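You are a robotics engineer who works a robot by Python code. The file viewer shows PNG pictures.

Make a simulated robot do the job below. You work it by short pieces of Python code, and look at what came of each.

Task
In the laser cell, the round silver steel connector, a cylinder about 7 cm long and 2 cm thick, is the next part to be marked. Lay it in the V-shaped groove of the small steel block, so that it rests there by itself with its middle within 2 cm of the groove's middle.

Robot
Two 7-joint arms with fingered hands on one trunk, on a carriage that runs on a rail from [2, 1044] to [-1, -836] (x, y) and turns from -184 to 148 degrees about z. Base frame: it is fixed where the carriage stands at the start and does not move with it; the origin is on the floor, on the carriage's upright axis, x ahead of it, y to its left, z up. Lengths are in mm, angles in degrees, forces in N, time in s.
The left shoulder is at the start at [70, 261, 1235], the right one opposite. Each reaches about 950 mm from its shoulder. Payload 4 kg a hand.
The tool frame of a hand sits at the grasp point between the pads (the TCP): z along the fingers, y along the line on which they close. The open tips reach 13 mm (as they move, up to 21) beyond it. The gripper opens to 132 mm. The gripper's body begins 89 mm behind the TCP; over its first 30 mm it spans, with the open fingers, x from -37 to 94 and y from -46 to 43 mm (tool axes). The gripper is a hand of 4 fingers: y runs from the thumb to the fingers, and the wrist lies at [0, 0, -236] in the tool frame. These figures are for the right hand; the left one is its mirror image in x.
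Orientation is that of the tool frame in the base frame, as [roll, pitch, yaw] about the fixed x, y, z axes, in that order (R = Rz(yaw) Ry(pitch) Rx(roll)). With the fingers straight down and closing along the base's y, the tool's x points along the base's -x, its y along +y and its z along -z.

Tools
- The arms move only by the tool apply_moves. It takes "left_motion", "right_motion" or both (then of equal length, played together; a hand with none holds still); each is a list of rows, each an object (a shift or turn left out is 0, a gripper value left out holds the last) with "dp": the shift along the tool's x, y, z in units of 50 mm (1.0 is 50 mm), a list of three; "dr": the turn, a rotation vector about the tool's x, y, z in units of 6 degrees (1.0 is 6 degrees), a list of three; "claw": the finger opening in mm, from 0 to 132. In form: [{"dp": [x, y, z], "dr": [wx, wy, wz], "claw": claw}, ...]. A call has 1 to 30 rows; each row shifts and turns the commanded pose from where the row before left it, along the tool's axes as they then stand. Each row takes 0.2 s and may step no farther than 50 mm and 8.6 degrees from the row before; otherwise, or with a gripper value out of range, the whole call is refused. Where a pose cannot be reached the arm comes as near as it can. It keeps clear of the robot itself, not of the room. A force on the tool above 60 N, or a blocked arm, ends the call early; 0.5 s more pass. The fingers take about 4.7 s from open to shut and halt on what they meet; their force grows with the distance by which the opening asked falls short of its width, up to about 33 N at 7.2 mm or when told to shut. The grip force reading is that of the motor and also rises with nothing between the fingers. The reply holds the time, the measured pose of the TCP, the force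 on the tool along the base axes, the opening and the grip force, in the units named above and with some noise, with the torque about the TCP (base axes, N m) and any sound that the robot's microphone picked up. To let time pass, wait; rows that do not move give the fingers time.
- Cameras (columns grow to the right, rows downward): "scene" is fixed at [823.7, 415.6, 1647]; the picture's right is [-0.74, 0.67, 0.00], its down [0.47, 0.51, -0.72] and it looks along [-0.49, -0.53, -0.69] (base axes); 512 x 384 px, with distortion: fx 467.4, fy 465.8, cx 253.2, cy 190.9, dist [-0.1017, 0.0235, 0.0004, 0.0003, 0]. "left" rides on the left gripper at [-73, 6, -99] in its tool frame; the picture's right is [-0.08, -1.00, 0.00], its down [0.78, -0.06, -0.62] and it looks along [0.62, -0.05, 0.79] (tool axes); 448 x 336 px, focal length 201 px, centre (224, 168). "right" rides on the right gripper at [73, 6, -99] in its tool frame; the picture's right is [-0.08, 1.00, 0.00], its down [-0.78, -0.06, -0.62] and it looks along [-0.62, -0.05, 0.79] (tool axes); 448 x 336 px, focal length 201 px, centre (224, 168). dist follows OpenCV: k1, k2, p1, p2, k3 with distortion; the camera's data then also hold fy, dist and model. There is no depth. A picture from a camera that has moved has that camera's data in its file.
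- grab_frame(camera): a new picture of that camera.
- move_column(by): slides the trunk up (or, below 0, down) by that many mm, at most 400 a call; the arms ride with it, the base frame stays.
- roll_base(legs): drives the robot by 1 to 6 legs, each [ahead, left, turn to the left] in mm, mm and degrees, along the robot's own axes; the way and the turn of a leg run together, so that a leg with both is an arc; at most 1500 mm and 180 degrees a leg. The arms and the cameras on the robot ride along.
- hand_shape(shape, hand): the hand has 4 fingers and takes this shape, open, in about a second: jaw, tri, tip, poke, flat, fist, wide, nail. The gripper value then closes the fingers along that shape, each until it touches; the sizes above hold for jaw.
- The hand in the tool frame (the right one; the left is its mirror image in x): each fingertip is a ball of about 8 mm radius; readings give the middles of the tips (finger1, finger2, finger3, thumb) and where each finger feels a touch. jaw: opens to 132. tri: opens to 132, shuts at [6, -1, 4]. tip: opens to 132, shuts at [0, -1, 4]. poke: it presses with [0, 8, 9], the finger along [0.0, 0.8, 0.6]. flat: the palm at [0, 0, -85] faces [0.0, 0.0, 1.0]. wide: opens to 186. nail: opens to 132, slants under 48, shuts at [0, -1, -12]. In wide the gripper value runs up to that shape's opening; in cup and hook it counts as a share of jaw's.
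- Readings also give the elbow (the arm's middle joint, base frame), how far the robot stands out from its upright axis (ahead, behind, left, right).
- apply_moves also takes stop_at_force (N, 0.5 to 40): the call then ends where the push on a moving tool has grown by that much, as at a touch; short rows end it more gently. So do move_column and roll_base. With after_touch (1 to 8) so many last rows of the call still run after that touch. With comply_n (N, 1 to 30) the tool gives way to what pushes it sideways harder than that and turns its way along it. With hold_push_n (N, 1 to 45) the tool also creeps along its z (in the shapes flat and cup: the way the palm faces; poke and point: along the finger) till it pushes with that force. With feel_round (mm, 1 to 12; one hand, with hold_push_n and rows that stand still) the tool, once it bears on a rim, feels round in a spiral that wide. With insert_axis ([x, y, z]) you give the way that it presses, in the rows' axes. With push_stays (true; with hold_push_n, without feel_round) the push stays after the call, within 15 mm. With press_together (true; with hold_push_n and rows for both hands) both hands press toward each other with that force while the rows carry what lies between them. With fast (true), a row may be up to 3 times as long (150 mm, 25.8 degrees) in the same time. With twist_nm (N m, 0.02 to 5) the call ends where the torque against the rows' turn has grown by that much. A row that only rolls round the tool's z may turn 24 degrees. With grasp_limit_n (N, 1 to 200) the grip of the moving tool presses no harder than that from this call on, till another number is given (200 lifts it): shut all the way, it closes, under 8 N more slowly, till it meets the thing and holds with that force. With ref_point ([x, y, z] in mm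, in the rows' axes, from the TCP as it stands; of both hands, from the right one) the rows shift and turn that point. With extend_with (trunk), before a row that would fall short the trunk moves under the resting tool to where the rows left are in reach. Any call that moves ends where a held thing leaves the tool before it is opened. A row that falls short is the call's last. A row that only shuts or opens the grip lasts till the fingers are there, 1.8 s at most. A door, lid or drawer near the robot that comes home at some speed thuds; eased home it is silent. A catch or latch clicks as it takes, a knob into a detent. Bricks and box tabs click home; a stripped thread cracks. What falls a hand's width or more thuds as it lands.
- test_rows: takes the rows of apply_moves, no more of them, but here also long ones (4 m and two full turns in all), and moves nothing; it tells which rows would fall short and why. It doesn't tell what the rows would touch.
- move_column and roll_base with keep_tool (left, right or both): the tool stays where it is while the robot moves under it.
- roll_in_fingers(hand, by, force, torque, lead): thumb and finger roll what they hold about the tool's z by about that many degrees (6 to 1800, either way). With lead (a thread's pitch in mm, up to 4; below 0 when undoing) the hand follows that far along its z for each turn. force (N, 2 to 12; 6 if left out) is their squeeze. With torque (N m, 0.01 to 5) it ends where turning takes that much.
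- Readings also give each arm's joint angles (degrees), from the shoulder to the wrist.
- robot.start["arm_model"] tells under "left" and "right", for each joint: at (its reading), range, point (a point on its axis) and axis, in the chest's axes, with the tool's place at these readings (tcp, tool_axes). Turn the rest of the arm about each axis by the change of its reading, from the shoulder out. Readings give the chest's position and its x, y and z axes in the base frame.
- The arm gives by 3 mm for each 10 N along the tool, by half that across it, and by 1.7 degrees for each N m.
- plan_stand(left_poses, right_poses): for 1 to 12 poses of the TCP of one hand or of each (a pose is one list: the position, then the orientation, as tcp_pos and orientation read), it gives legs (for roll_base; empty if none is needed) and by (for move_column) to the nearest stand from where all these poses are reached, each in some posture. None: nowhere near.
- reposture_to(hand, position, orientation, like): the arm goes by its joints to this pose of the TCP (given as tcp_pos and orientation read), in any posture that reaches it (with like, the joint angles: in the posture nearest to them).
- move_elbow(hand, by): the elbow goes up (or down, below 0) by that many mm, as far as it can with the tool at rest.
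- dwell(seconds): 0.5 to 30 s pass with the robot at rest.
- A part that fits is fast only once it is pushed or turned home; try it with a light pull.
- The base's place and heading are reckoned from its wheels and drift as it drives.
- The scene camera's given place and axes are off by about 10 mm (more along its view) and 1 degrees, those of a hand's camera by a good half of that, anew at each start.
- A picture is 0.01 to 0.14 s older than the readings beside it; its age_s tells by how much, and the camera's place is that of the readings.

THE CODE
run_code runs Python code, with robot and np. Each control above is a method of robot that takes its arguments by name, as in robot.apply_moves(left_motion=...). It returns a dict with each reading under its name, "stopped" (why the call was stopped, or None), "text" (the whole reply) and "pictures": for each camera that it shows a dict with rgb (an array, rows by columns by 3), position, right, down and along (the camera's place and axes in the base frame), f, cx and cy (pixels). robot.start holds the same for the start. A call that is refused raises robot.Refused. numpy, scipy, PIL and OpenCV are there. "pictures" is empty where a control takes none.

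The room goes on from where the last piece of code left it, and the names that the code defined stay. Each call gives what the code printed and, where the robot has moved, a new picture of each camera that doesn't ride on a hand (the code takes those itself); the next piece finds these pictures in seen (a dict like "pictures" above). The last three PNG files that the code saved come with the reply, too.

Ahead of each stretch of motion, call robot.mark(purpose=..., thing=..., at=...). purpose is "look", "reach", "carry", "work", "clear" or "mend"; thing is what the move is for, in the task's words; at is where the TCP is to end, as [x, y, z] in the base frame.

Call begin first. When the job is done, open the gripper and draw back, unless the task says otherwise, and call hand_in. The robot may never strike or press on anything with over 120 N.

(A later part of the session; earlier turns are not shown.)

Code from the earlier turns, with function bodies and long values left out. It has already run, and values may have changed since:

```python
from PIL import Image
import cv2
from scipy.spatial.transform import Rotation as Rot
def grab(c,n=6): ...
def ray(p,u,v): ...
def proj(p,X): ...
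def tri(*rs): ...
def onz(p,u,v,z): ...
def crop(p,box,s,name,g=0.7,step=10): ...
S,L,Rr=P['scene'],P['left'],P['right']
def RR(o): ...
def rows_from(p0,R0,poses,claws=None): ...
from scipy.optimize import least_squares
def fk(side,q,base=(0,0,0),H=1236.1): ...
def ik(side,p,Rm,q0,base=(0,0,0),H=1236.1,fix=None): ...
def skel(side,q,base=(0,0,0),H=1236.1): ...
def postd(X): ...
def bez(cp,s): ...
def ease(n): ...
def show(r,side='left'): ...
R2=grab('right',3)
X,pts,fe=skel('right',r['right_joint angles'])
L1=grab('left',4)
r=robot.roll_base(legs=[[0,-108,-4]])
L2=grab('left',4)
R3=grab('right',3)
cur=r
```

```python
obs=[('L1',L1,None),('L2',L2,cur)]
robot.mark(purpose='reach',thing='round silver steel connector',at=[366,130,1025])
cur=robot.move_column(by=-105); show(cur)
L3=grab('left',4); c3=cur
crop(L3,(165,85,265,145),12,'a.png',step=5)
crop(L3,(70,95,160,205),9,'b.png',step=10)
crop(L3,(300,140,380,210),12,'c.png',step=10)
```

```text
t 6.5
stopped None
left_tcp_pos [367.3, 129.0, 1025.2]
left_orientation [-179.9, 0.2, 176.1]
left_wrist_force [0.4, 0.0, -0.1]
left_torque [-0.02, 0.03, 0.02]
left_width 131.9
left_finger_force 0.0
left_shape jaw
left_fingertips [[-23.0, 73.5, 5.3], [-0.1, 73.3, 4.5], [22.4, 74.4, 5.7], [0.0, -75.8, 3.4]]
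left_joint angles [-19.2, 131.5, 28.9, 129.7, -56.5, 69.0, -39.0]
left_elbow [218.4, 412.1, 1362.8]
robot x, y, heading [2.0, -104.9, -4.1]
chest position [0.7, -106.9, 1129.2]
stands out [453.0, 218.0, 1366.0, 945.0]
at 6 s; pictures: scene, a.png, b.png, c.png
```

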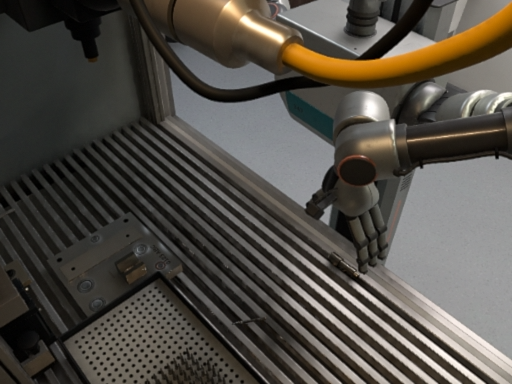

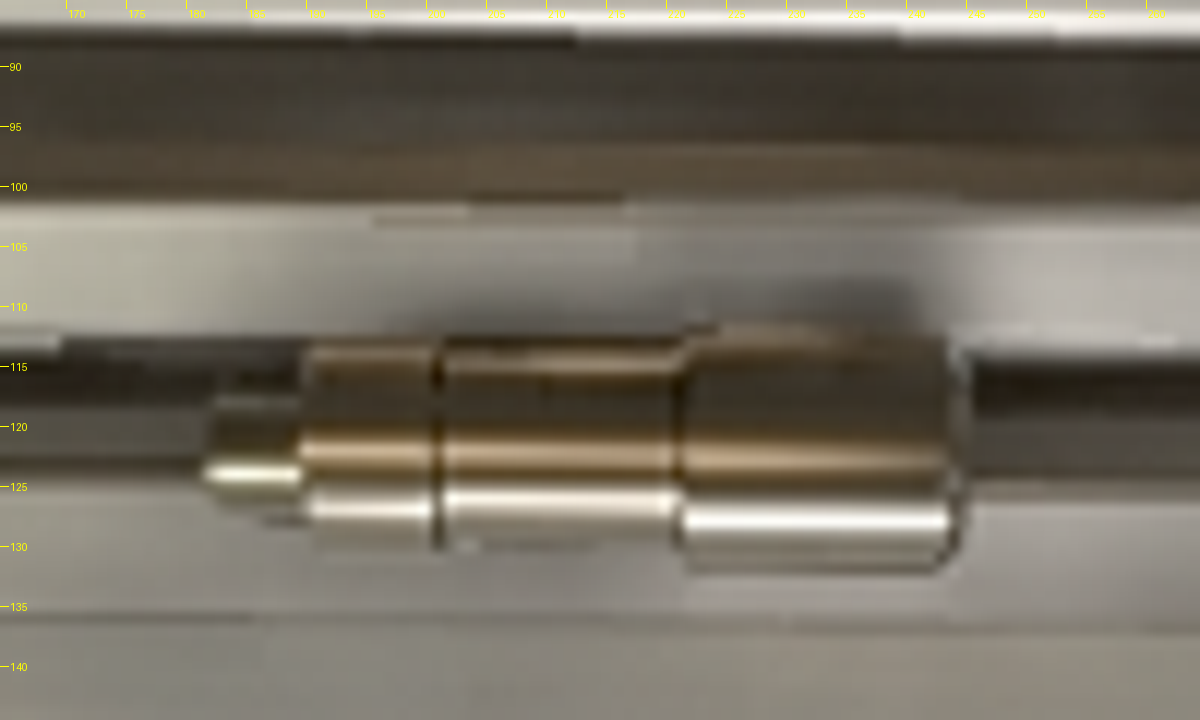

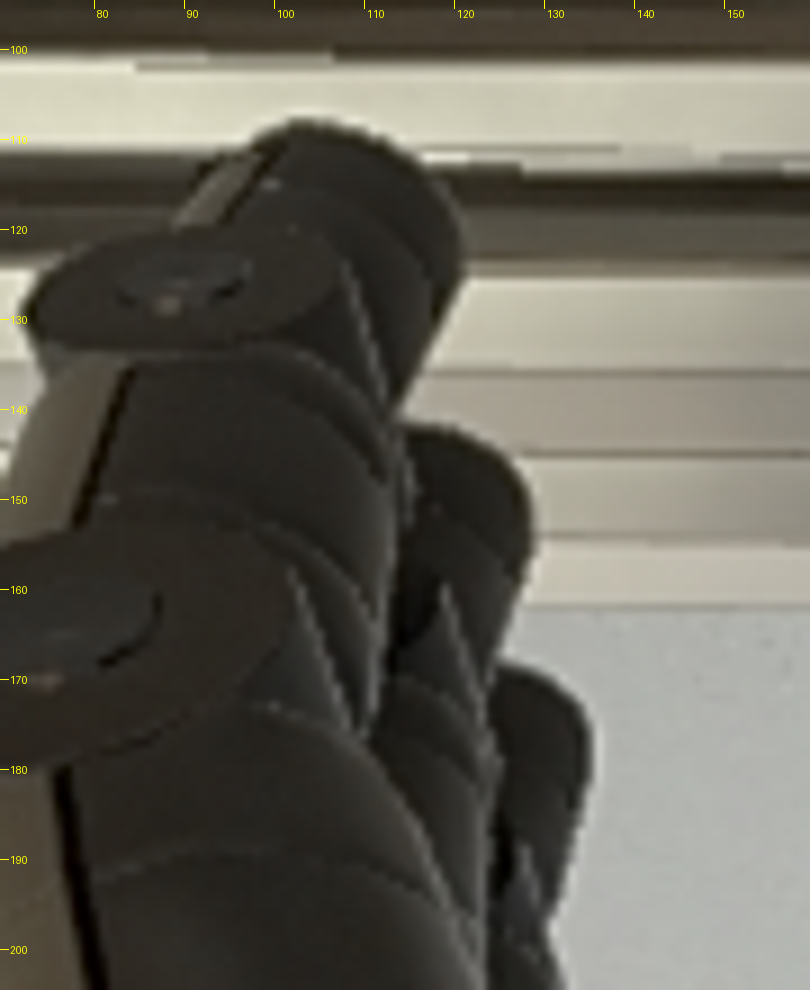

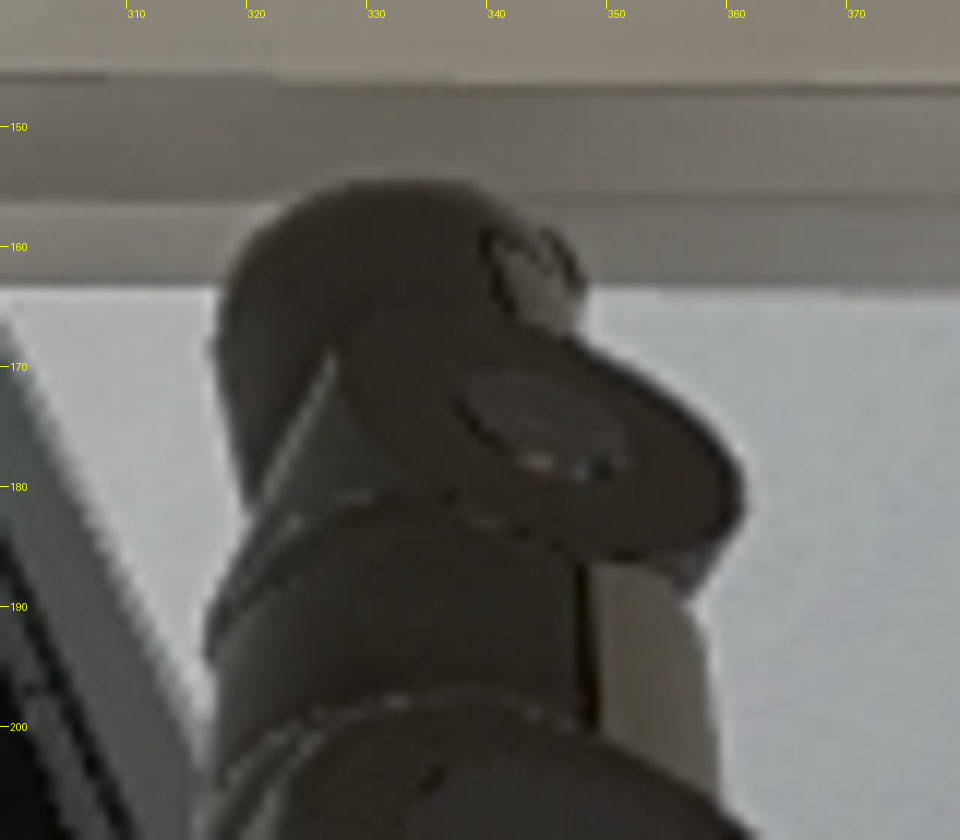

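```python
def adj(p,c):
    A=np.array([p['right'],p['down'],p['along']]).T
    A2=A@Rot.from_rotvec(np.radians(c[3:6])).as_matrix()
    q=dict(p); q['position']=p['position']+A@c[:3]; q['right'],q['down'],q['along']=A2.T; return q
def tipsW(c): return np.array(c['left_tcp_pos'])+RR(c['left_orientation']).apply(c['left_fingertips'])
def edge_res(p,X,rad,kind,val):
    d=X-p['position']; x,y,z=d@p['right'],d@p['down'],d@p['along']
    if kind in 'lr': k=(val-p['cx'])/p['f']; s=(x-k*z)/np.hypot(1,k)
    else: k=(val-p['cy'])/p['f']; s=(y-k*z)/np.hypot(1,k)
    return s-rad if kind in 'lt' else s+rad
T3=tipsW(c3)
edges=[(L3,T3[0],0,'t',108),(L3,T3[0],0,'r',121.2),(L3,T3[1],0,'t',141.7),(L3,T3[1],0,'r',129),(L3,T3[2],0,'t',168),(L3,T3[2],0,'r',135.3),(L3,T3[3],1,'t',154.3),(L3,T3[3],1,'l',317.2)]
ptsobs={'step':[(L1,311.5,86.8,1.5),(L2,222.2,91.8,.5),(L3,221,121.7,.5)],'end':[(L1,328.5,88,1.5),(L2,238.8,92,.5),(L3,244.3,122,.5)],
 'ring':[(L1,289,85,1.5),(L2,199.8,92.1,.5),(L3,190.5,121.5,.5)],'tip':[(L1,283,84.7,1.5),(L2,193,92.2,.5),(L3,181.7,122,.5)]}
def solve():
    names=list(ptsobs)
    def f(x):
        c=x[:6];res=list(c/[3,3,7,.5,.5,.5])+[(x[6]-8.4)/.4,(x[7]-9.3)/.5]
        for p,X,k,kind,val in edges: res.append(edge_res(adj(p,c),X,x[6+k],kind,val)/0.5)
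        for i,n in enumerate(names):
            for p,u,v,s in ptsobs[n]: res+=list((proj(adj(p,c),x[8+3*i:11+3*i])-[u,v])/s)
        return res
    x0=np.r_[np.zeros(6),8.4,9.3,np.concatenate([tri(*[ray(p,u,v) for p,u,v,s in ptsobs[n]])[0] for n in names])]
    s=least_squares(f,x0); print('cam',s.x[:8].round(2).tolist(),'res',s.fun)
    out={n:s.x[8+3*i:11+3*i] for i,n in enumerate(names)}; print(out); return s.x[:6],out
cL,X=solve()
```

```text
cam [-0.33, -2.84, -11.0, -0.1, 0.1, 0.34, 8.36, 9.56] res [-0.1 -0.9 -1.6 -0.2  0.2  0.7 -0.1  0.5  0.1  0.1  0.5  0.3 -1.  -0.7  0.3  0.3  0.2 -0.3 -0.4  0.4  0.2 -0.2  0.2 -0.2  0.1  0.2 -0.1 -0.1  0.  -0.2 -0.2
  0.1  0.1  0.  -0.  -0.2  0.4  0.2 -0.3 -0.1]
{'step': array([353. , 132. , 927.7]), 'end': array([353.1, 106.8, 928.8]), 'ring': array([352.2, 165.8, 926. ]), 'tip': array([352.4, 175.4, 927.6])}
at 6 s; pictures: none, as the robot has not moved
```

```python
from scipy.spatial.transform import Slerp
def glide(p0,R0,p1,R1,n,via=None):
    sl=Slerp([0,1],Rot.concatenate([R0,R1])); cp=[p0]+(via or [])+[p1]
    return [(bez(cp,s),sl(min(s,1))) for s in ease(n)]
p0,R0=np.array(cur['left_tcp_pos']),RR(cur['left_orientation'])
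Rg=RR([180,0,-90]); ph=np.array([352.7,140,968])
ps=glide(p0,R0,ph,Rg,18)
rows=rows_from(p0,R0,ps,[44]*18)
t=robot.test_rows(left_motion=rows)['text']; print(t)
if t.startswith('every'):
    robot.mark(purpose='reach',thing='round silver steel connector',at=[353,140,936])
    cur=robot.apply_moves(left_motion=rows); show(cur)
    L4=grab('left',4); c4=cur
    crop(L4,(0,0,448,336),3,'a.png',step=20); crop(L4,(160,80,290,200),9,'b.png',step=10)
```

```text
every row is in reach
left fingertips at the last pose, as now bent (base frame): [[279.0, 164.0, 963.0], [278.0, 141.0, 963.0], [278.0, 118.0, 963.0], [428.0, 140.0, 964.0]]
t 10.3
stopped None
left_tcp_pos [353.3, 140.8, 967.5]
left_orientation [179.8, -0.1, -90.0]
left_wrist_force [0.5, -0.6, -0.3]
left_torque [0.01, 0.02, 0.0]
left_width 44.4
left_finger_force 0.1
left_shape jaw
left_fingertips [[-23.3, 29.6, 4.3], [0.4, 30.7, 5.4], [22.7, 30.7, 5.5], [-0.4, -31.7, 2.7]]
left_joint angles [-20.4, 134.0, 19.3, 135.2, -62.8, 57.7, 56.8]
left_elbow [230.9, 400.4, 1367.1]
left joints allow a turn about the tool's z of [240.0, -120.0]
robot x, y, heading [2.0, -104.9, -4.1]
chest position [1.0, -106.7, 1129.7]
stands out [442.0, 219.0, 1366.0, 945.0]
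at 10 s; pictures: scene, a.png, b.png
```

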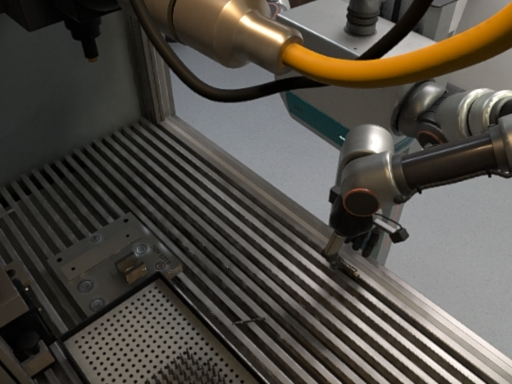

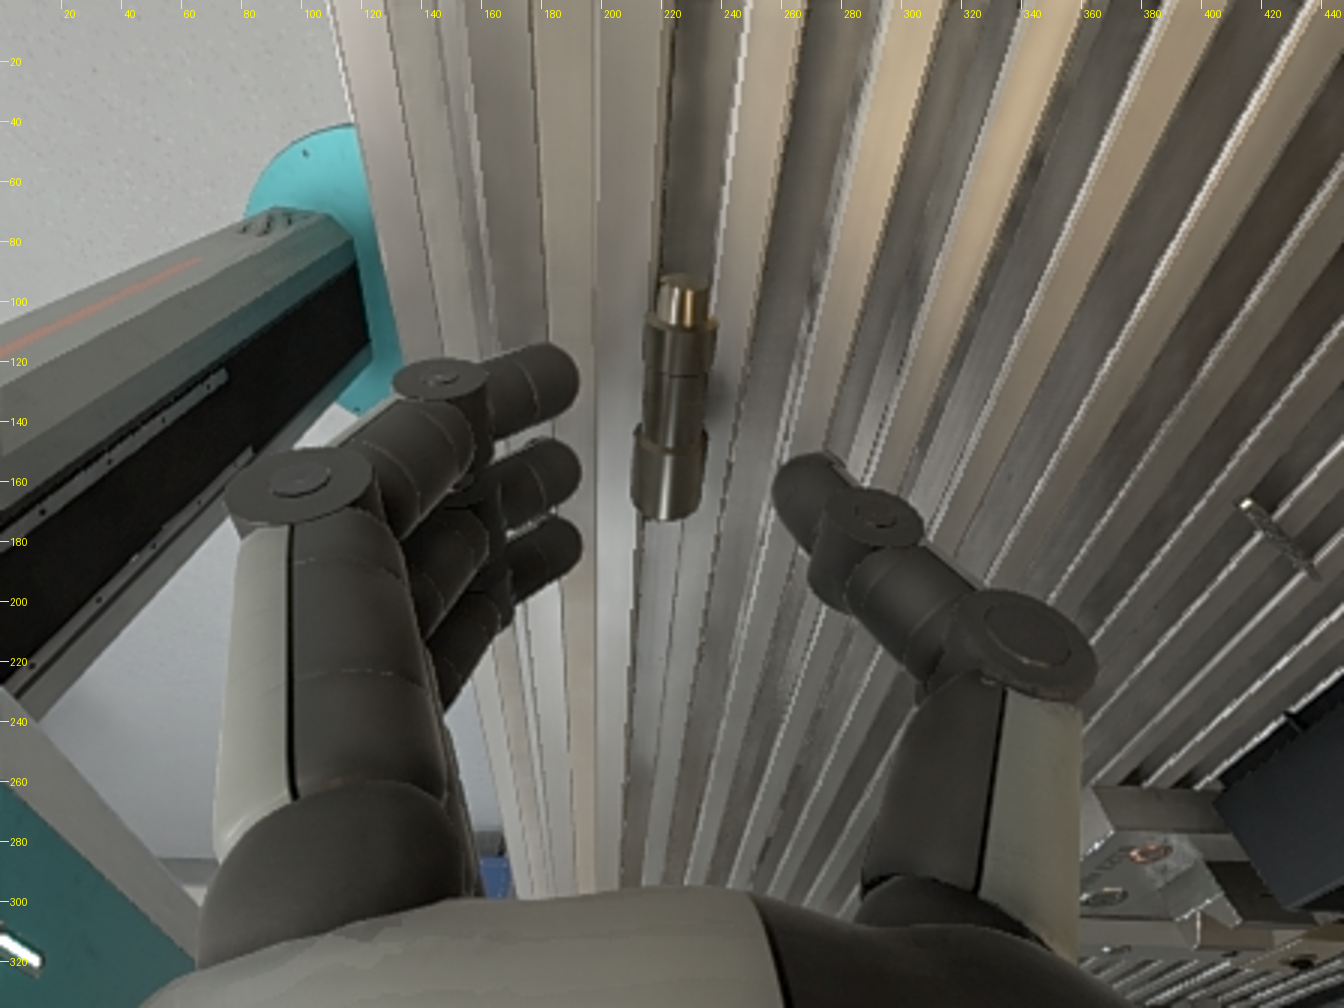

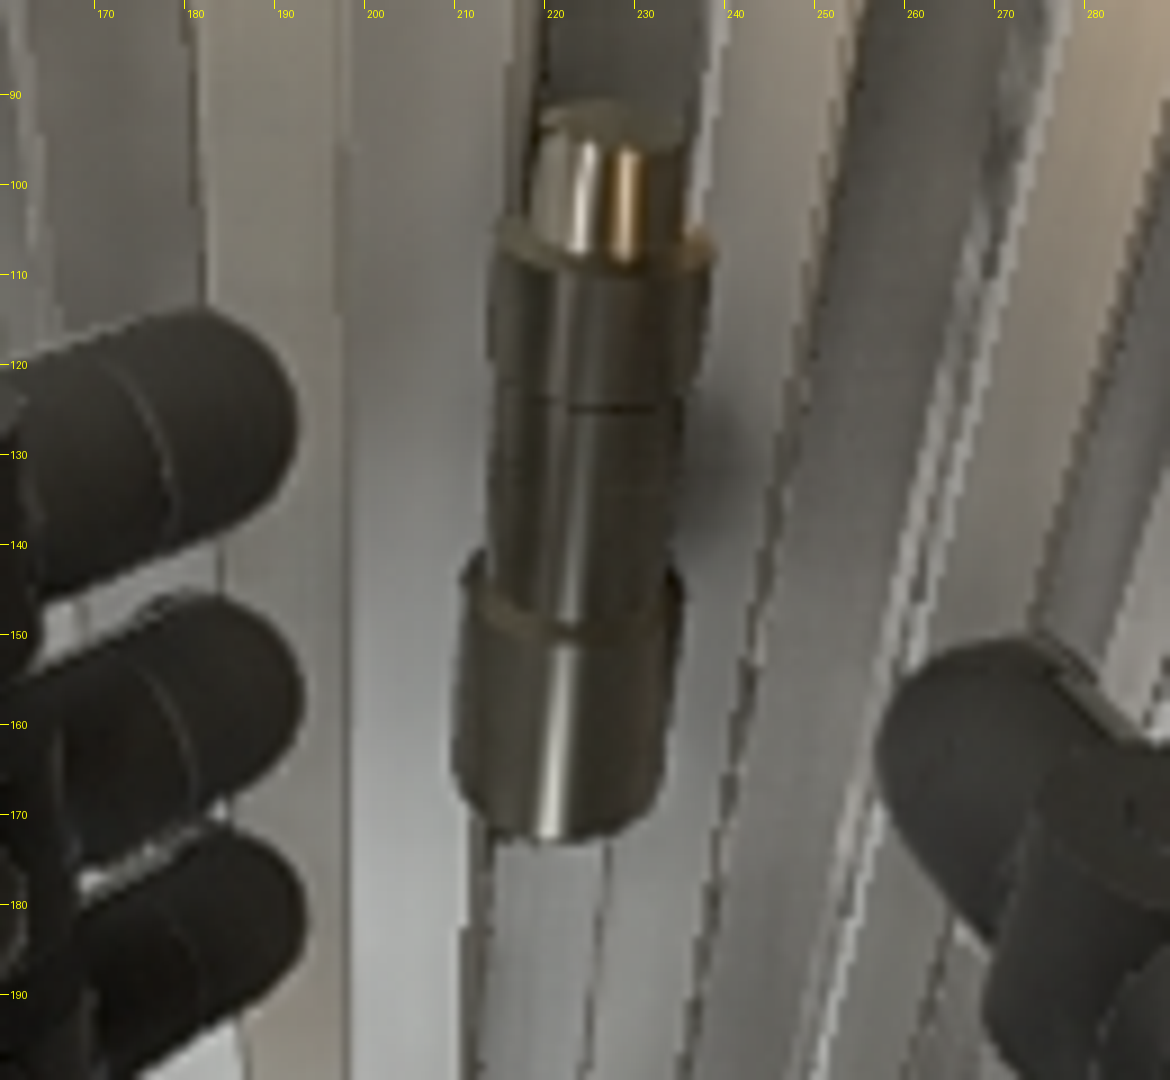

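```python
for n in X: print(n,proj(adj(L4,cL),X[n]))
T4=tipsW(c4)
edges+=[(L4,T4[0],0,'t',113.8),(L4,T4[0],0,'r',192.6),(L4,T4[1],0,'t',145.3),(L4,T4[1],0,'r',193.4),(L4,T4[2],0,'t',171.6),(L4,T4[2],0,'r',193.6),(L4,T4[3],1,'t',150.8),(L4,T4[3],1,'l',256.7)]
ptsobs['step'].append((L4,223,144.5,.7));ptsobs['end'].append((L4,221.4,165,.7));ptsobs['ring'].append((L4,226.6,105.8,.7));ptsobs['tip'].append((L4,227.5,93,.7))
cL,X=solve()
A4=adj(L4,cL)
for n,w in [('step',25),('end',23.6),('ring',24.5),('tip',17.3),('step',20.3)]:
    print(n,w*((X[n]-A4['position'])@A4['along'])/200.9)
for uv in [(221,60),(243,60),(261,60),(198,60),(178,60),(158,60)]: print(uv,onz(A4,*uv,921))
crop(L4,(350,220,448,336),9,'a.png')
```

```text
step [224.  145.8]
end [222.2 169.7]
ring [226.3 106.5]
tip [227.7  94.4]
cam [0.49, -2.36, -11.0, -0.06, -0.21, 0.33, 8.3, 9.67] res [ 0.2 -0.8 -1.6 -0.1 -0.4  0.7 -0.3  0.7 -0.3  0.1 -0.1  0.3 -1.6 -0.6 -0.7  0.3  0.4  1.3  1.7 -0.6  0.2  0.1  0.5  0.7  0.2 -0.3  0.1  0.8  0.1 -0.1  0.4
 -0.2 -0.6 -0.3  0.2  0.3 -0.9 -1.4 -1.2  1.3  0.4 -0.3  0.2  0.  -0.2 -0.1 -0.1  0.   0.1 -0.3  0.8  0.3 -0.6 -0.2 -0.1  0. ]
{'step': array([352.2, 132.5, 926.8]), 'end': array([351.3, 107.1, 924.1]), 'ring': array([352.3, 166.3, 926.8]), 'tip': array([352.2, 176. , 927.7])}
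step 21.37633178886238
end 22.25851884032064
ring 18.42353079190234
tip 12.433190704135372
step 17.357581412556254
(221, 60) [346.2 195.7 921. ]
(243, 60) [361.2 196.8 921. ]
(261, 60) [373.5 197.6 921. ]
(198, 60) [330.5 194.5 921. ]
(178, 60) [316.9 193.6 921. ]
(158, 60) [303.2 192.6 921. ]
at 10 s; pictures: a.png
```

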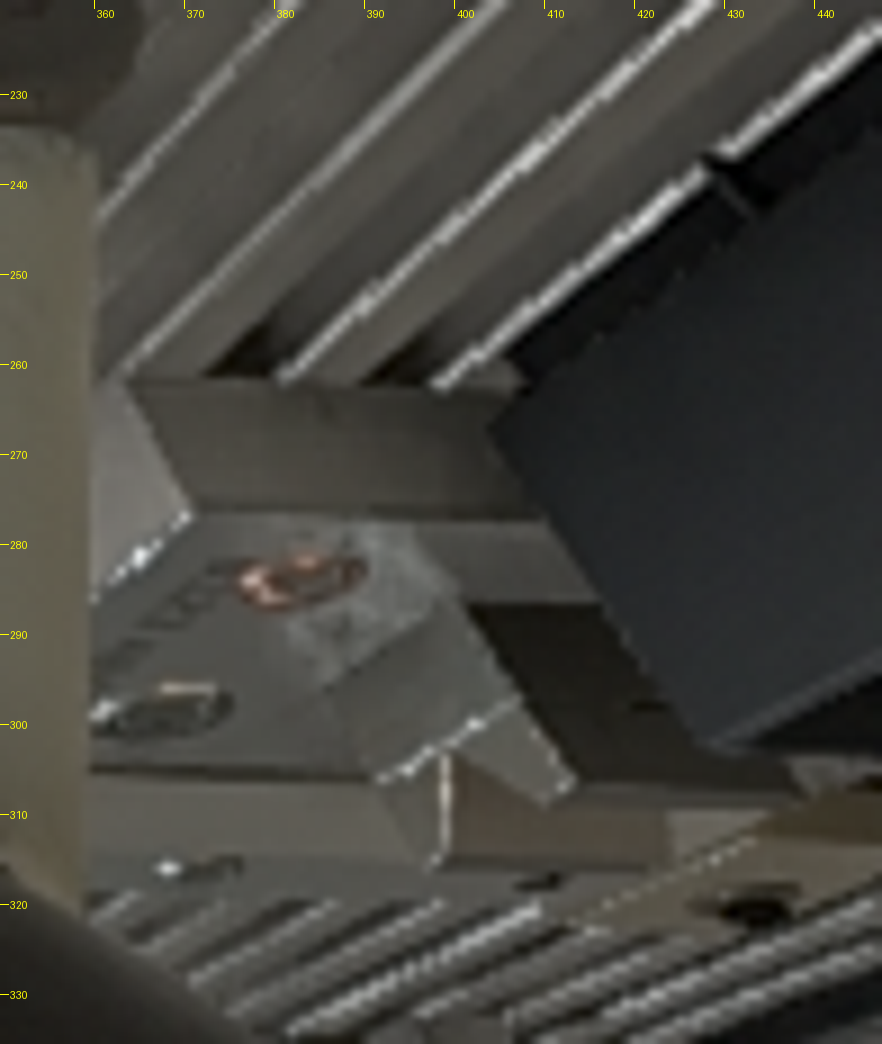

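```python
def pose(n=6):
    rs=[robot.grab_frame(camera='left') for i in range(n)]
    return np.mean([r['left_tcp_pos'] for r in rs],0),Rot.concatenate([RR(r['left_orientation']) for r in rs]).mean()
try:
    p0,R0=pose()
except KeyError:
    print('no readings'); p0,R0=np.array(cur['left_tcp_pos']),RR(cur['left_orientation'])
print(p0,R0.as_euler('xyz',degrees=True))
print('tray corner',tri(ray(A4,428,302),ray(S,158,271)),'red',tri(ray(A4,382.7,284.3),ray(Rr,315.3,159.6)),'blk',tri(ray(A4,413,307),ray(Rr,316,176.5)),tri(ray(A4,398,316),ray(Rr,298.5,177.7)))
pg=np.array([352.4,139.5,934.3])
ps=glide(p0,R0,pg,Rg,8)
robot.mark(purpose='reach',thing='round silver steel connector',at=pg.tolist())
cur=robot.apply_moves(left_motion=rows_from(p0,R0,ps,[33]*8),stop_at_force=4); show(cur)
L5=grab('left',3); c5=cur; crop(L5,(160,90,290,220),8,'a.png',step=10)
```

```text
no readings
[353.3 140.8 967.5] [179.8  -0.1 -90. ]
tray corner (array([621.5, -51.8, 981.7]), [5.5, 5.5]) red (array([610.3, -87.4, 942. ]), [0.3, 0.3]) blk (array([638.5, -90.1, 970.2]), [0.3, 0.3]) (array([ 640.6, -129.6,  969.4]), [1.1, 1.1])
t 12.5
stopped None
left_tcp_pos [351.0, 139.6, 934.8]
left_orientation [179.8, 0.0, -90.0]
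left_wrist_force [-0.4, -0.9, 0.3]
left_torque [0.0, -0.02, 0.0]
left_width 33.5
left_finger_force 0.1
left_shape jaw
left_fingertips [[-23.5, 24.2, 4.7], [-0.5, 24.1, 5.1], [23.6, 24.3, 5.7], [0.4, -25.8, 3.1]]
left_joint angles [-27.2, 133.4, 21.2, 135.8, -69.3, 55.3, 61.8]
left_elbow [253.6, 405.3, 1350.2]
left joints allow a turn about the tool's z of [240.0, -120.0]
robot x, y, heading [2.0, -104.9, -4.1]
chest position [0.8, -106.9, 1129.3]
stands out [444.0, 219.0, 1366.0, 945.0]
at 12 s; pictures: scene, a.png
```

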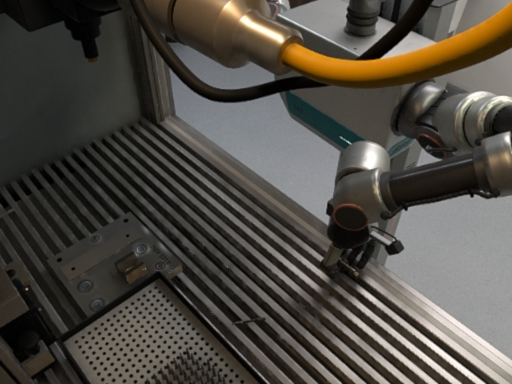

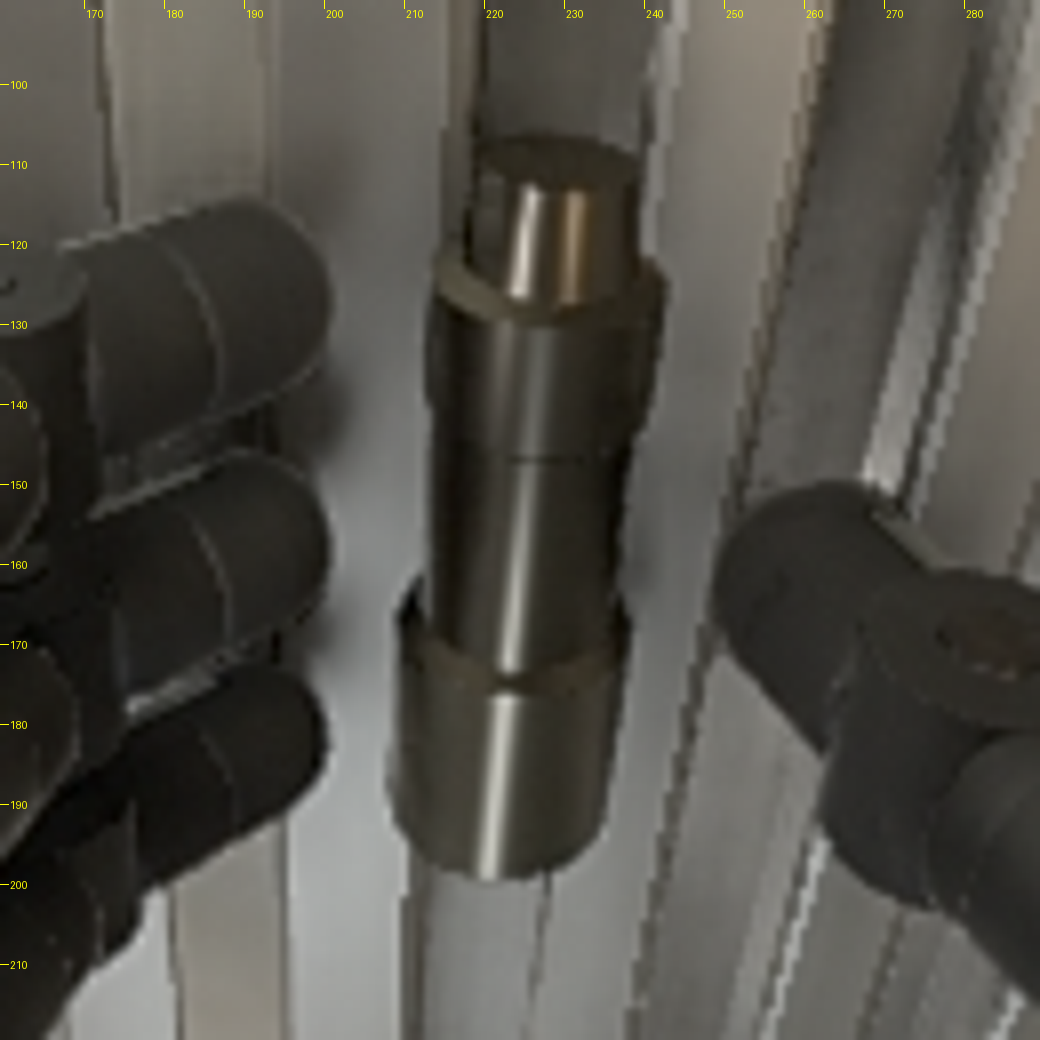

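```python
T5=tipsW(c5)
ptsobs['step'].append((L5,223.8,167.3,.7));ptsobs['end'].append((L5,221.6,189.5,1.5));ptsobs['ring'].append((L5,228,124,.7));ptsobs['tip'].append((L5,229.4,109.5,.7))
ptsobs['end'][3]=(L4,221.4,165,2)
cL,X=solve(); print(T5)
```

```text
cam [0.49, -2.22, -11.02, -0.0, -0.19, 0.37, 8.33, 9.63] res [ 0.2 -0.7 -1.6 -0.  -0.4  0.7 -0.2  0.7 -0.3  0.  -0.1  0.3 -1.6 -0.6 -0.8  0.2  0.3  1.2  1.7 -0.6  0.2  0.1  0.5  0.7  0.1 -0.3  0.   0.9  0.2 -0.2  0.2
 -0.3  0.2  0.1 -0.6 -0.2  0.4  0.7 -0.5 -1.  -0.5  0.7 -0.5  0.7  0.2 -0.3  0.   0.1 -0.3 -0.3 -0.4 -0.4 -0.   0.5 -0.1 -0.3  0.6  0.3 -0.7 -0.5 -0.2 -0.4
 -0.1  0.5]
{'step': array([352.1, 132.3, 926.5]), 'end': array([351.4, 106.8, 924.5]), 'ring': array([352.3, 166.3, 926.1]), 'tip': array([352.2, 176. , 927.1])}
[[326.8 163.1 930.2]
 [326.9 140.1 929.8]
 [326.7 116.  929.2]
 [376.8 139.2 931.6]]
at 12 s; pictures: none, as the robot has not moved
```

```python
robot.mark(purpose='reach',thing='round silver steel connector',at=[352,139.5,933.5])
cur=robot.apply_moves(left_motion=[{'dp':[0,0,1.1/50],'claw':0},{'claw':0}],grasp_limit_n=12); show(cur)
L6=grab('left',3); c6=cur; crop(L6,(160,90,290,220),8,'a.png',step=10)
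```

```text
t 13.4
stopped None
left_tcp_pos [350.5, 139.5, 934.6]
left_orientation [179.7, 0.0, -90.0]
left_wrist_force [-1.0, 0.1, 5.6]
left_torque [0.01, 0.08, -0.01]
left_width 18.1
left_finger_force 4.5
left_shape jaw
left_fingertips [[-23.5, 16.9, 4.7], [0.5, 17.3, 5.3], [22.5, 16.7, 5.4], [0.4, -19.3, 4.0]]
left_touch [[-22.2, 14.2, 10.6], [-0.3, 14.1, 11.5], [22.8, 14.2, 11.1], [0.0, -11.8, 6.2]]
left_joint angles [-27.3, 133.4, 21.2, 135.8, -69.3, 55.2, 61.8]
left_elbow [251.8, 401.3, 1354.3]
left joints allow a turn about the tool's z of [240.0, -120.0]
robot x, y, heading [2.0, -104.9, -4.1]
chest position [0.5, -107.0, 1129.4]
stands out [444.0, 218.0, 1366.0, 945.0]
at 13 s; pictures: scene, a.png
```

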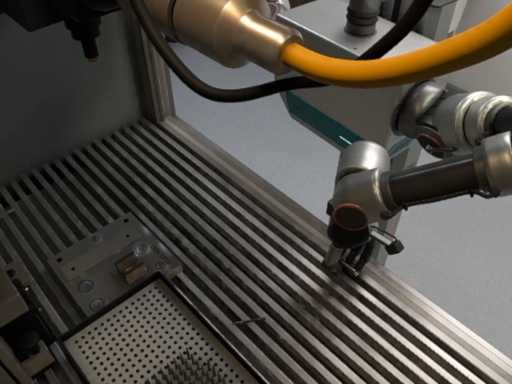

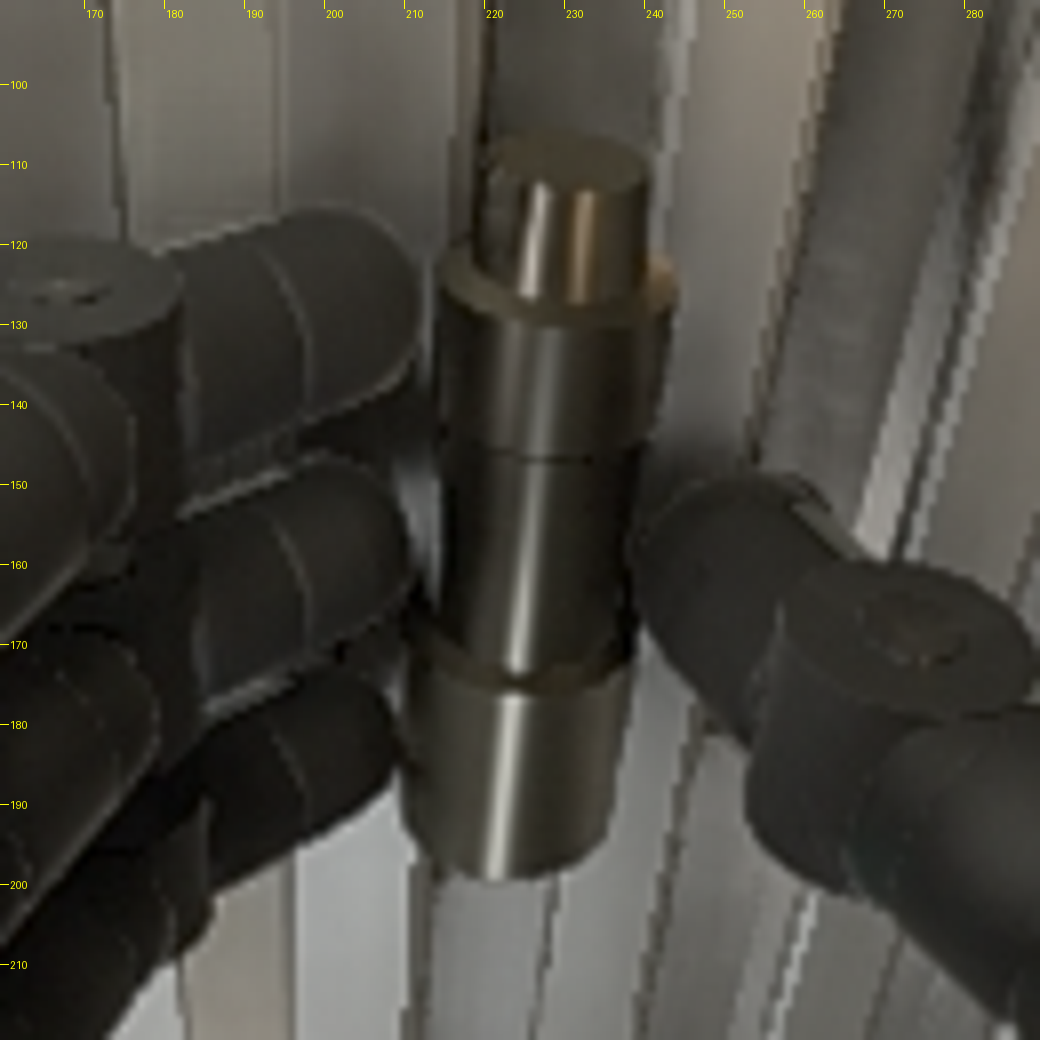

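```python
cur=robot.apply_moves(left_motion=[{'dp':[0,0,-1.3/50],'claw':0},{'claw':0},{'claw':0},{'claw':0}]); show(cur)
L6=grab('left',3); c6=cur; crop(L6,(160,90,290,220),8,'a.png',step=10)
```

```text
t 14.3
stopped None
left_tcp_pos [350.9, 139.5, 934.8]
left_orientation [179.8, 0.0, -90.0]
left_wrist_force [-1.2, 0.9, -0.2]
left_mean force [-0.37, 0.1, 0.63]
left_torque [-0.02, -0.01, -0.02]
left_width 17.0
left_finger_force 12.1
left_shape jaw
left_fingertips [[-23.5, 16.9, 4.7], [0.5, 17.3, 5.3], [22.5, 16.7, 5.4], [-0.4, -17.7, 3.2]]
left_touch [[-23.2, 11.5, 5.9], [0.7, 11.8, 5.3], [23.4, 10.3, 5.8], [-0.2, -10.3, 5.3]]
left_joint angles [-27.2, 133.5, 21.2, 135.9, -69.3, 55.2, 61.9]
left_elbow [251.6, 398.9, 1349.5]
left joints allow a turn about the tool's z of [240.0, -120.0]
robot x, y, heading [2.0, -104.9, -4.1]
chest position [0.8, -106.9, 1129.3]
stands out [444.0, 218.0, 1366.0, 945.0]
at 14 s; pictures: scene, a.png
```

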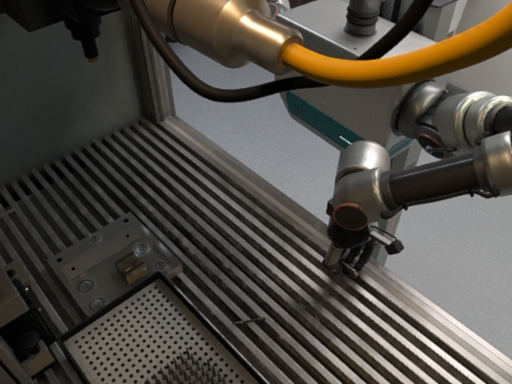

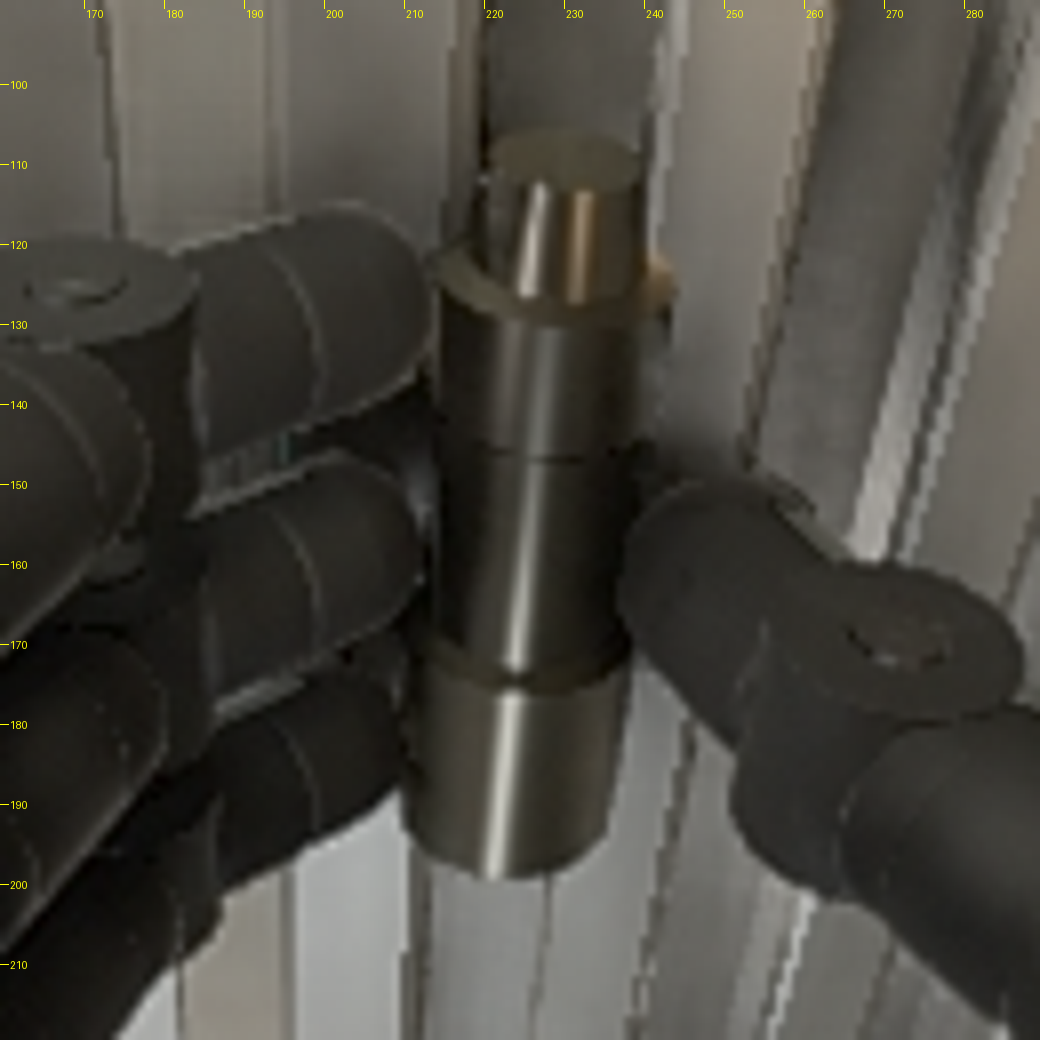

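```python
p0,R0=np.array(cur['left_tcp_pos']),RR(cur['left_orientation'])
p1=np.array([380,125,1015.]);R1=RR([180,0,-65])
n=10;sl=Slerp([0,1],Rot.concatenate([R0,R1]))
ps=[(bez([p0,p0+[0,0,35],p0+[0,0,75],p1],s),sl(min(1,max(0,(s-.2)/.8))**1.5)) for s in ease(n)]
rows=rows_from(p0,R0,ps); t=robot.test_rows(left_motion=rows)['text']; print(t)
if t.startswith('every'):
    robot.mark(purpose='carry',thing='round silver steel connector',at=[657,-110,985])
    cur=robot.apply_moves(left_motion=rows); show(cur)
    L7=grab('left',3); c7=cur; crop(L7,(160,90,290,220),8,'a.png',step=10); crop(L7,(0,0,448,336),3,'b.png',step=20)
for by,hd in [(-200,-22),(-230,-22),(-230,-26),(-260,-20),(-260,-24)]:
    for z in (985,1015):
        q,e=ik('left',np.array([658,-110,z]),RR([180,0,0]).as_matrix(),np.array([-50,137,45,90,-60,70,135.]),base=(0,by,hd),H=1129)
        XX,pts,fe=skel('left',q,(0,by,hd),1129); print(by,hd,z,q,round(e,1),pts[3],fe, 'hand rides to',fk('left',cur['left_joint angles'],(0,by,hd),1129)[0][-1])
```

```text
every row is in reach
left fingertips at the last pose, as now bent (base frame): [[355.0, 138.0, 1010.0], [365.0, 117.0, 1010.0], [375.0, 97.0, 1010.0], [397.0, 132.0, 1012.0]]
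t 16.8
stopped None
left_tcp_pos [379.7, 125.4, 1015.0]
left_orientation [-179.6, 0.2, -65.0]
left_wrist_force [-0.8, 1.2, -0.7]
left_torque [-0.01, 0.05, -0.02]
left_width 17.0
left_finger_force 12.2
left_shape jaw
left_fingertips [[-22.8, 15.7, 4.6], [0.2, 15.8, 4.7], [23.7, 16.4, 4.8], [-0.4, -17.7, 3.2]]
left_touch [[-23.3, 10.4, 6.2], [0.5, 10.1, 6.3], [22.7, 9.8, 6.1], [-0.6, -11.4, 6.3]]
left_joint angles [-20.1, 135.5, 25.9, 128.6, -55.9, 64.4, 78.4]
left_elbow [225.7, 389.7, 1377.1]
left joints allow a turn about the tool's z of [260.0, -100.0]
robot x, y, heading [2.0, -104.9, -4.1]
chest position [0.3, -106.9, 1131.0]
stands out [466.0, 219.0, 1366.0, 945.0]
-200 -22 985 [-49.4 136.6  39.4  86.2 -59.3  74.3 137.5] 0.0 [ 468.   153.1 1295.6] [ 705.8  -66.2 1221.3] hand rides to [ 432.2  -96.6 1013.5]
-200 -22 1015 [-45.9 137.8  37.8  85.  -56.4  76.4 135.9] 0.0 [ 459.5  150.6 1312. ] [ 704.6  -64.9 1251.3] hand rides to [ 432.2  -96.6 1013.5]
-230 -22 985 [-48.1 132.4  39.1  87.5 -61.6  75.7 135.9] 0.0 [ 459.2  148.4 1288.4] [ 704.6  -64.9 1221.3] hand rides to [ 432.2 -126.6 1013.5]
-230 -22 1015 [-44.3 133.8  37.1  86.3 -58.5  77.7 134.3] 0.0 [ 451.  145. 1306.] [ 703.3  -63.6 1251.3] hand rides to [ 432.2 -126.6 1013.5]
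-230 -26 985 [-44.  125.9  36.7  91.  -64.6  77.5 137.9] 0.0 [ 467.   156.  1279.8] [ 706.2  -66.6 1221.3] hand rides to [ 438.3 -157.  1013.5]
-230 -26 1015 [-40.4 127.3  35.3  89.8 -62.   79.8 136.6] 0.0 [ 459.8  153.7 1295.3] [ 705.1  -65.5 1251.3] hand rides to [ 438.3 -157.  1013.5]
-260 -20 985 [-48.2 131.8  39.   86.6 -61.8  76.1 132.7] 0.0 [ 445.   137.4 1286.2] [ 702.   -62.4 1221.3] hand rides to [ 428.3 -141.6 1013.5]
-260 -20 1015 [-45.1 132.7  38.4  85.4 -59.6  78.8 131.6] 0.0 [ 438.3  135.4 1300. ] [ 701.1  -61.5 1251.3] hand rides to [ 428.3 -141.6 1013.5]
-260 -24 985 [-44.2 125.2  36.9  90.1 -65.1  78.1 134.8] 0.0 [ 452.5  145.7 1276.5] [ 703.7  -64.1 1221.4] hand rides to [ 435.5 -171.7 1013.5]
-260 -24 1015 [-41.  126.3  36.3  88.8 -62.9  80.8 133.8] 0.0 [ 446.3  143.8 1290. ] [ 702.9  -63.2 1251.4] hand rides to [ 435.5 -171.7 1013.5]
at 17 s; pictures: scene, a.png, b.png
```

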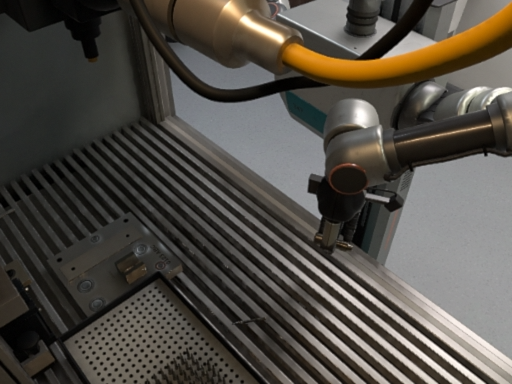

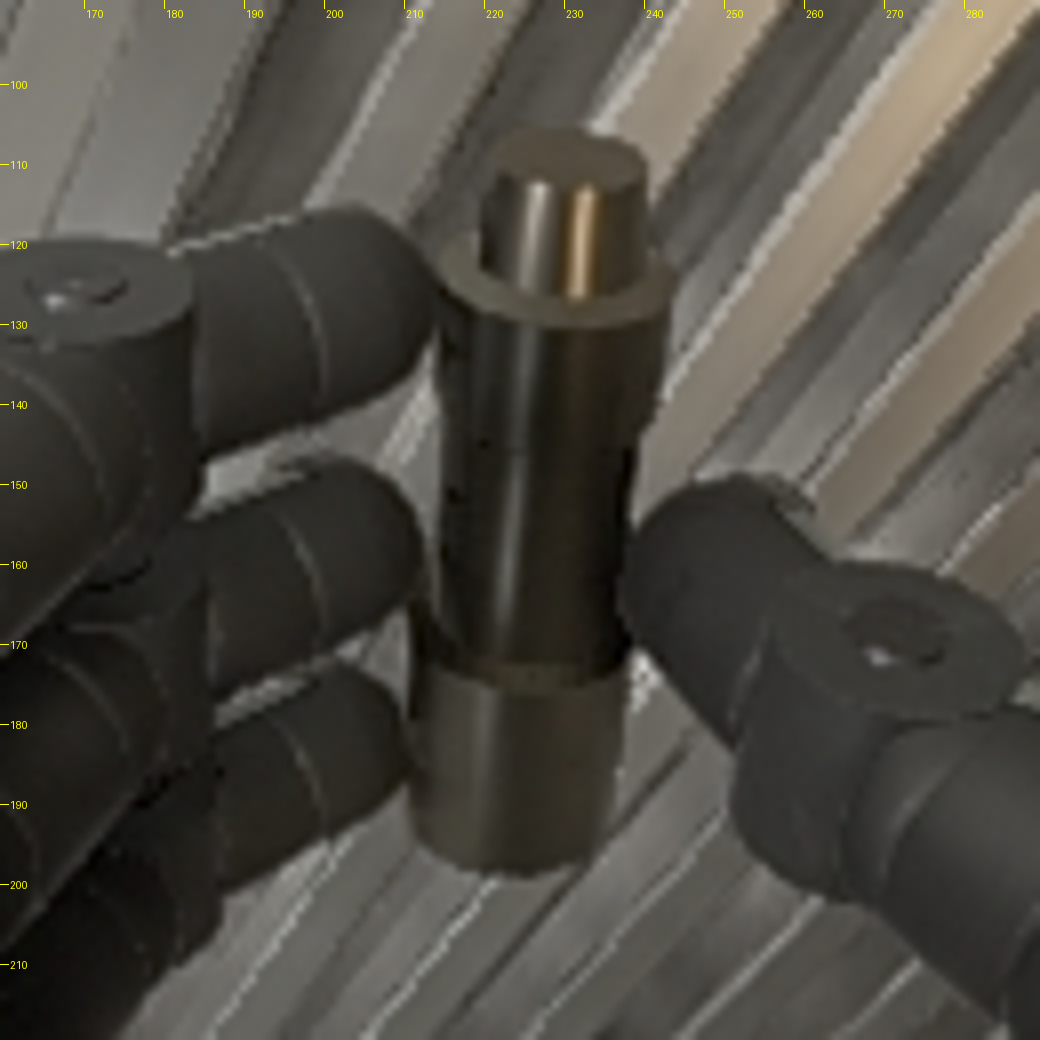

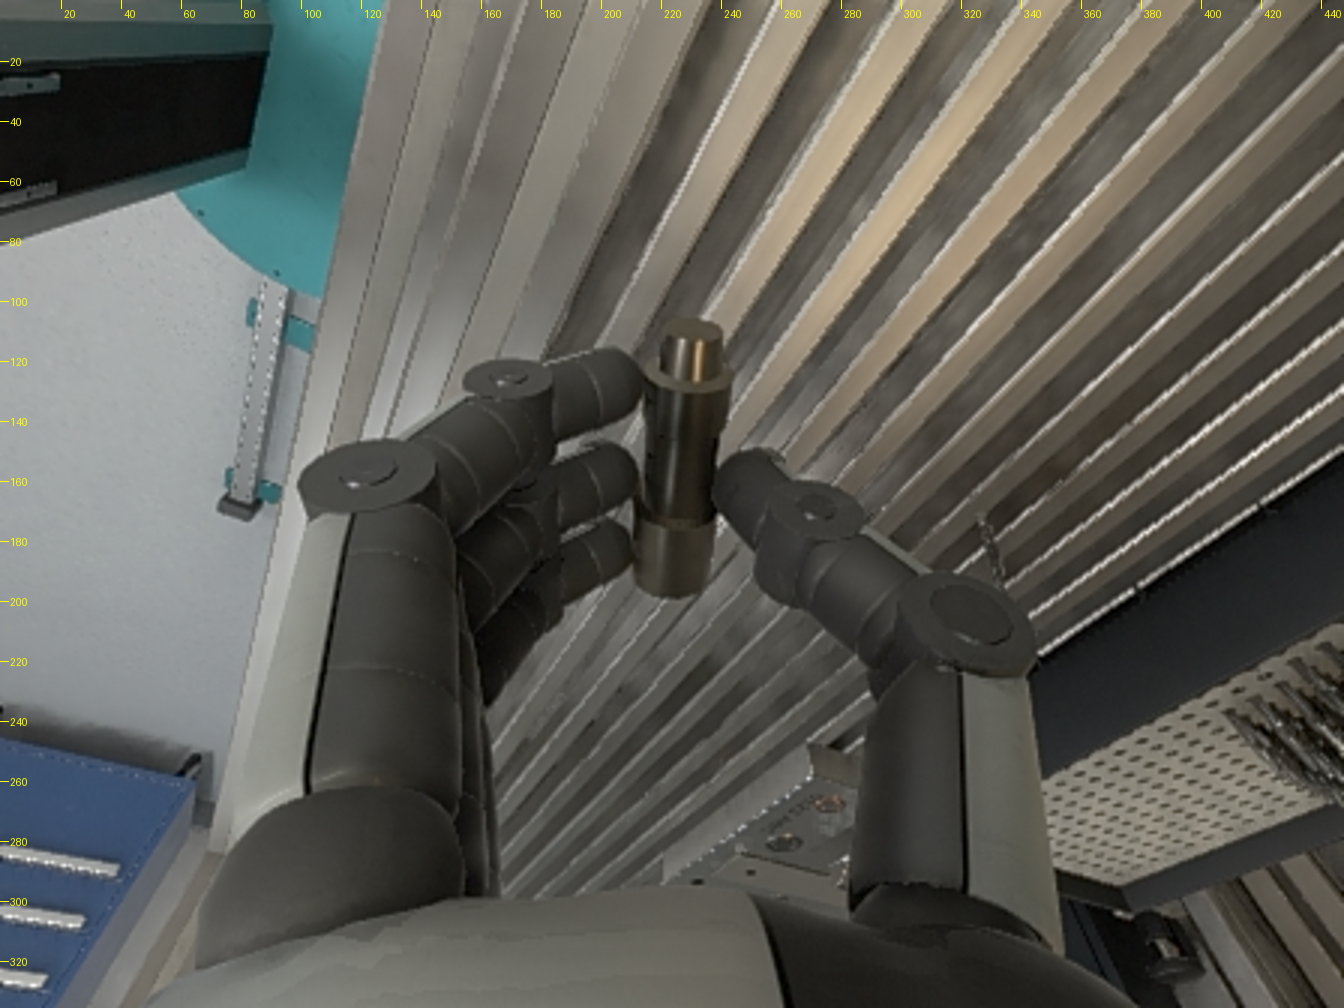

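```python
robot.mark(purpose='carry',thing='round silver steel connector',at=[432,-110,1015])
cur=robot.roll_base(legs=[[25,-108,-18]]); show(cur)
L8=grab('left',3); c8=cur; crop(L8,(0,0,448,336),3,'b.png',step=20)
p0,R0=np.array(cur['left_tcp_pos']),RR(cur['left_orientation'])
ps=glide(p0,R0,[655,-110,1010],RR([180,0,0]),18)+[(np.array([658,-110,980]),RR([180,0,0]))]
print(robot.test_rows(left_motion=rows_from(p0,R0,ps))['text'])
# swept arm drawn into the scene picture
S2=grab('scene',2); im=(np.clip(S2['rgb']/255,0,1)**.6*255).astype(np.uint8); im=cv2.resize(im,None,fx=2,fy=2)
b=cur['robot x, y, heading']; q=np.array(cur['left_joint angles'])
for p,Q in ps[5::4]:
    q,e=ik('left',p,Q.as_matrix(),q,base=b,H=1130); XX,pts,fe=skel('left',q,b,1130); print(p,q,e,pts[3])
    for x in XX[::4]:
        dz=(x-S2['position'])@S2['along']; uv=proj(S2,x)*2
        cv2.circle(im,(int(uv[0]),int(uv[1])),int(2*467*55/dz),(0,255,0),1)
Image.fromarray(im).save('a.png')
```

```text
t 18.8
stopped None
left_tcp_pos [433.0, -116.6, 1015.0]
left_orientation [-179.5, 0.1, -83.2]
left_wrist_force [-0.7, 0.9, 0.3]
left_torque [0.0, 0.02, 0.01]
left_width 16.9
left_finger_force 11.6
left_shape jaw
left_fingertips [[-22.8, 15.7, 4.6], [0.2, 15.8, 4.7], [23.7, 16.4, 4.8], [-0.4, -17.7, 3.2]]
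left_touch [[-22.4, 10.4, 6.0], [-1.0, 10.0, 5.6], [22.9, 9.8, 6.4], [-0.3, -10.7, 6.4]]
left_joint angles [-20.1, 135.6, 26.0, 128.6, -55.9, 64.3, 78.3]
left_elbow [368.8, 185.8, 1378.1]
robot x, y, heading [-2.8, -216.8, -22.5]
chest position [0.0, -217.8, 1130.6]
stands out [466.0, 666.0, 1410.0, 813.0]
every row is in reach
left fingertips at the last pose, as now bent (base frame): [[634.0, -126.0, 974.0], [657.0, -126.0, 974.0], [680.0, -126.0, 974.0], [657.0, -92.0, 976.0]]
[ 490.6 -114.9 1013.7] [-19.3 142.3  15.4 119.9 -49.2  59.   85.7] 0.00015515424181154202 [ 364.4  153.3 1402.9]
[ 562.4 -112.8 1012.1] [-24.5 146.   11.4 107.8 -43.2  58.5 100.5] 0.00013064519785556758 [ 384.9  125.  1401.6]
[ 627.  -110.8 1010.6] [-32.5 144.8  15.1  94.8 -43.1  63.4 119. ] 0.00012251097394721844 [ 418.4  116.6 1374.5]
[ 655. -110. 1010.] [-35.4 146.1  14.6  89.  -40.5  64.3 125.3] 4.201351764196507e-05 [ 429.4  104.3 1368.3]
at 19 s; pictures: scene, b.png, a.png
```

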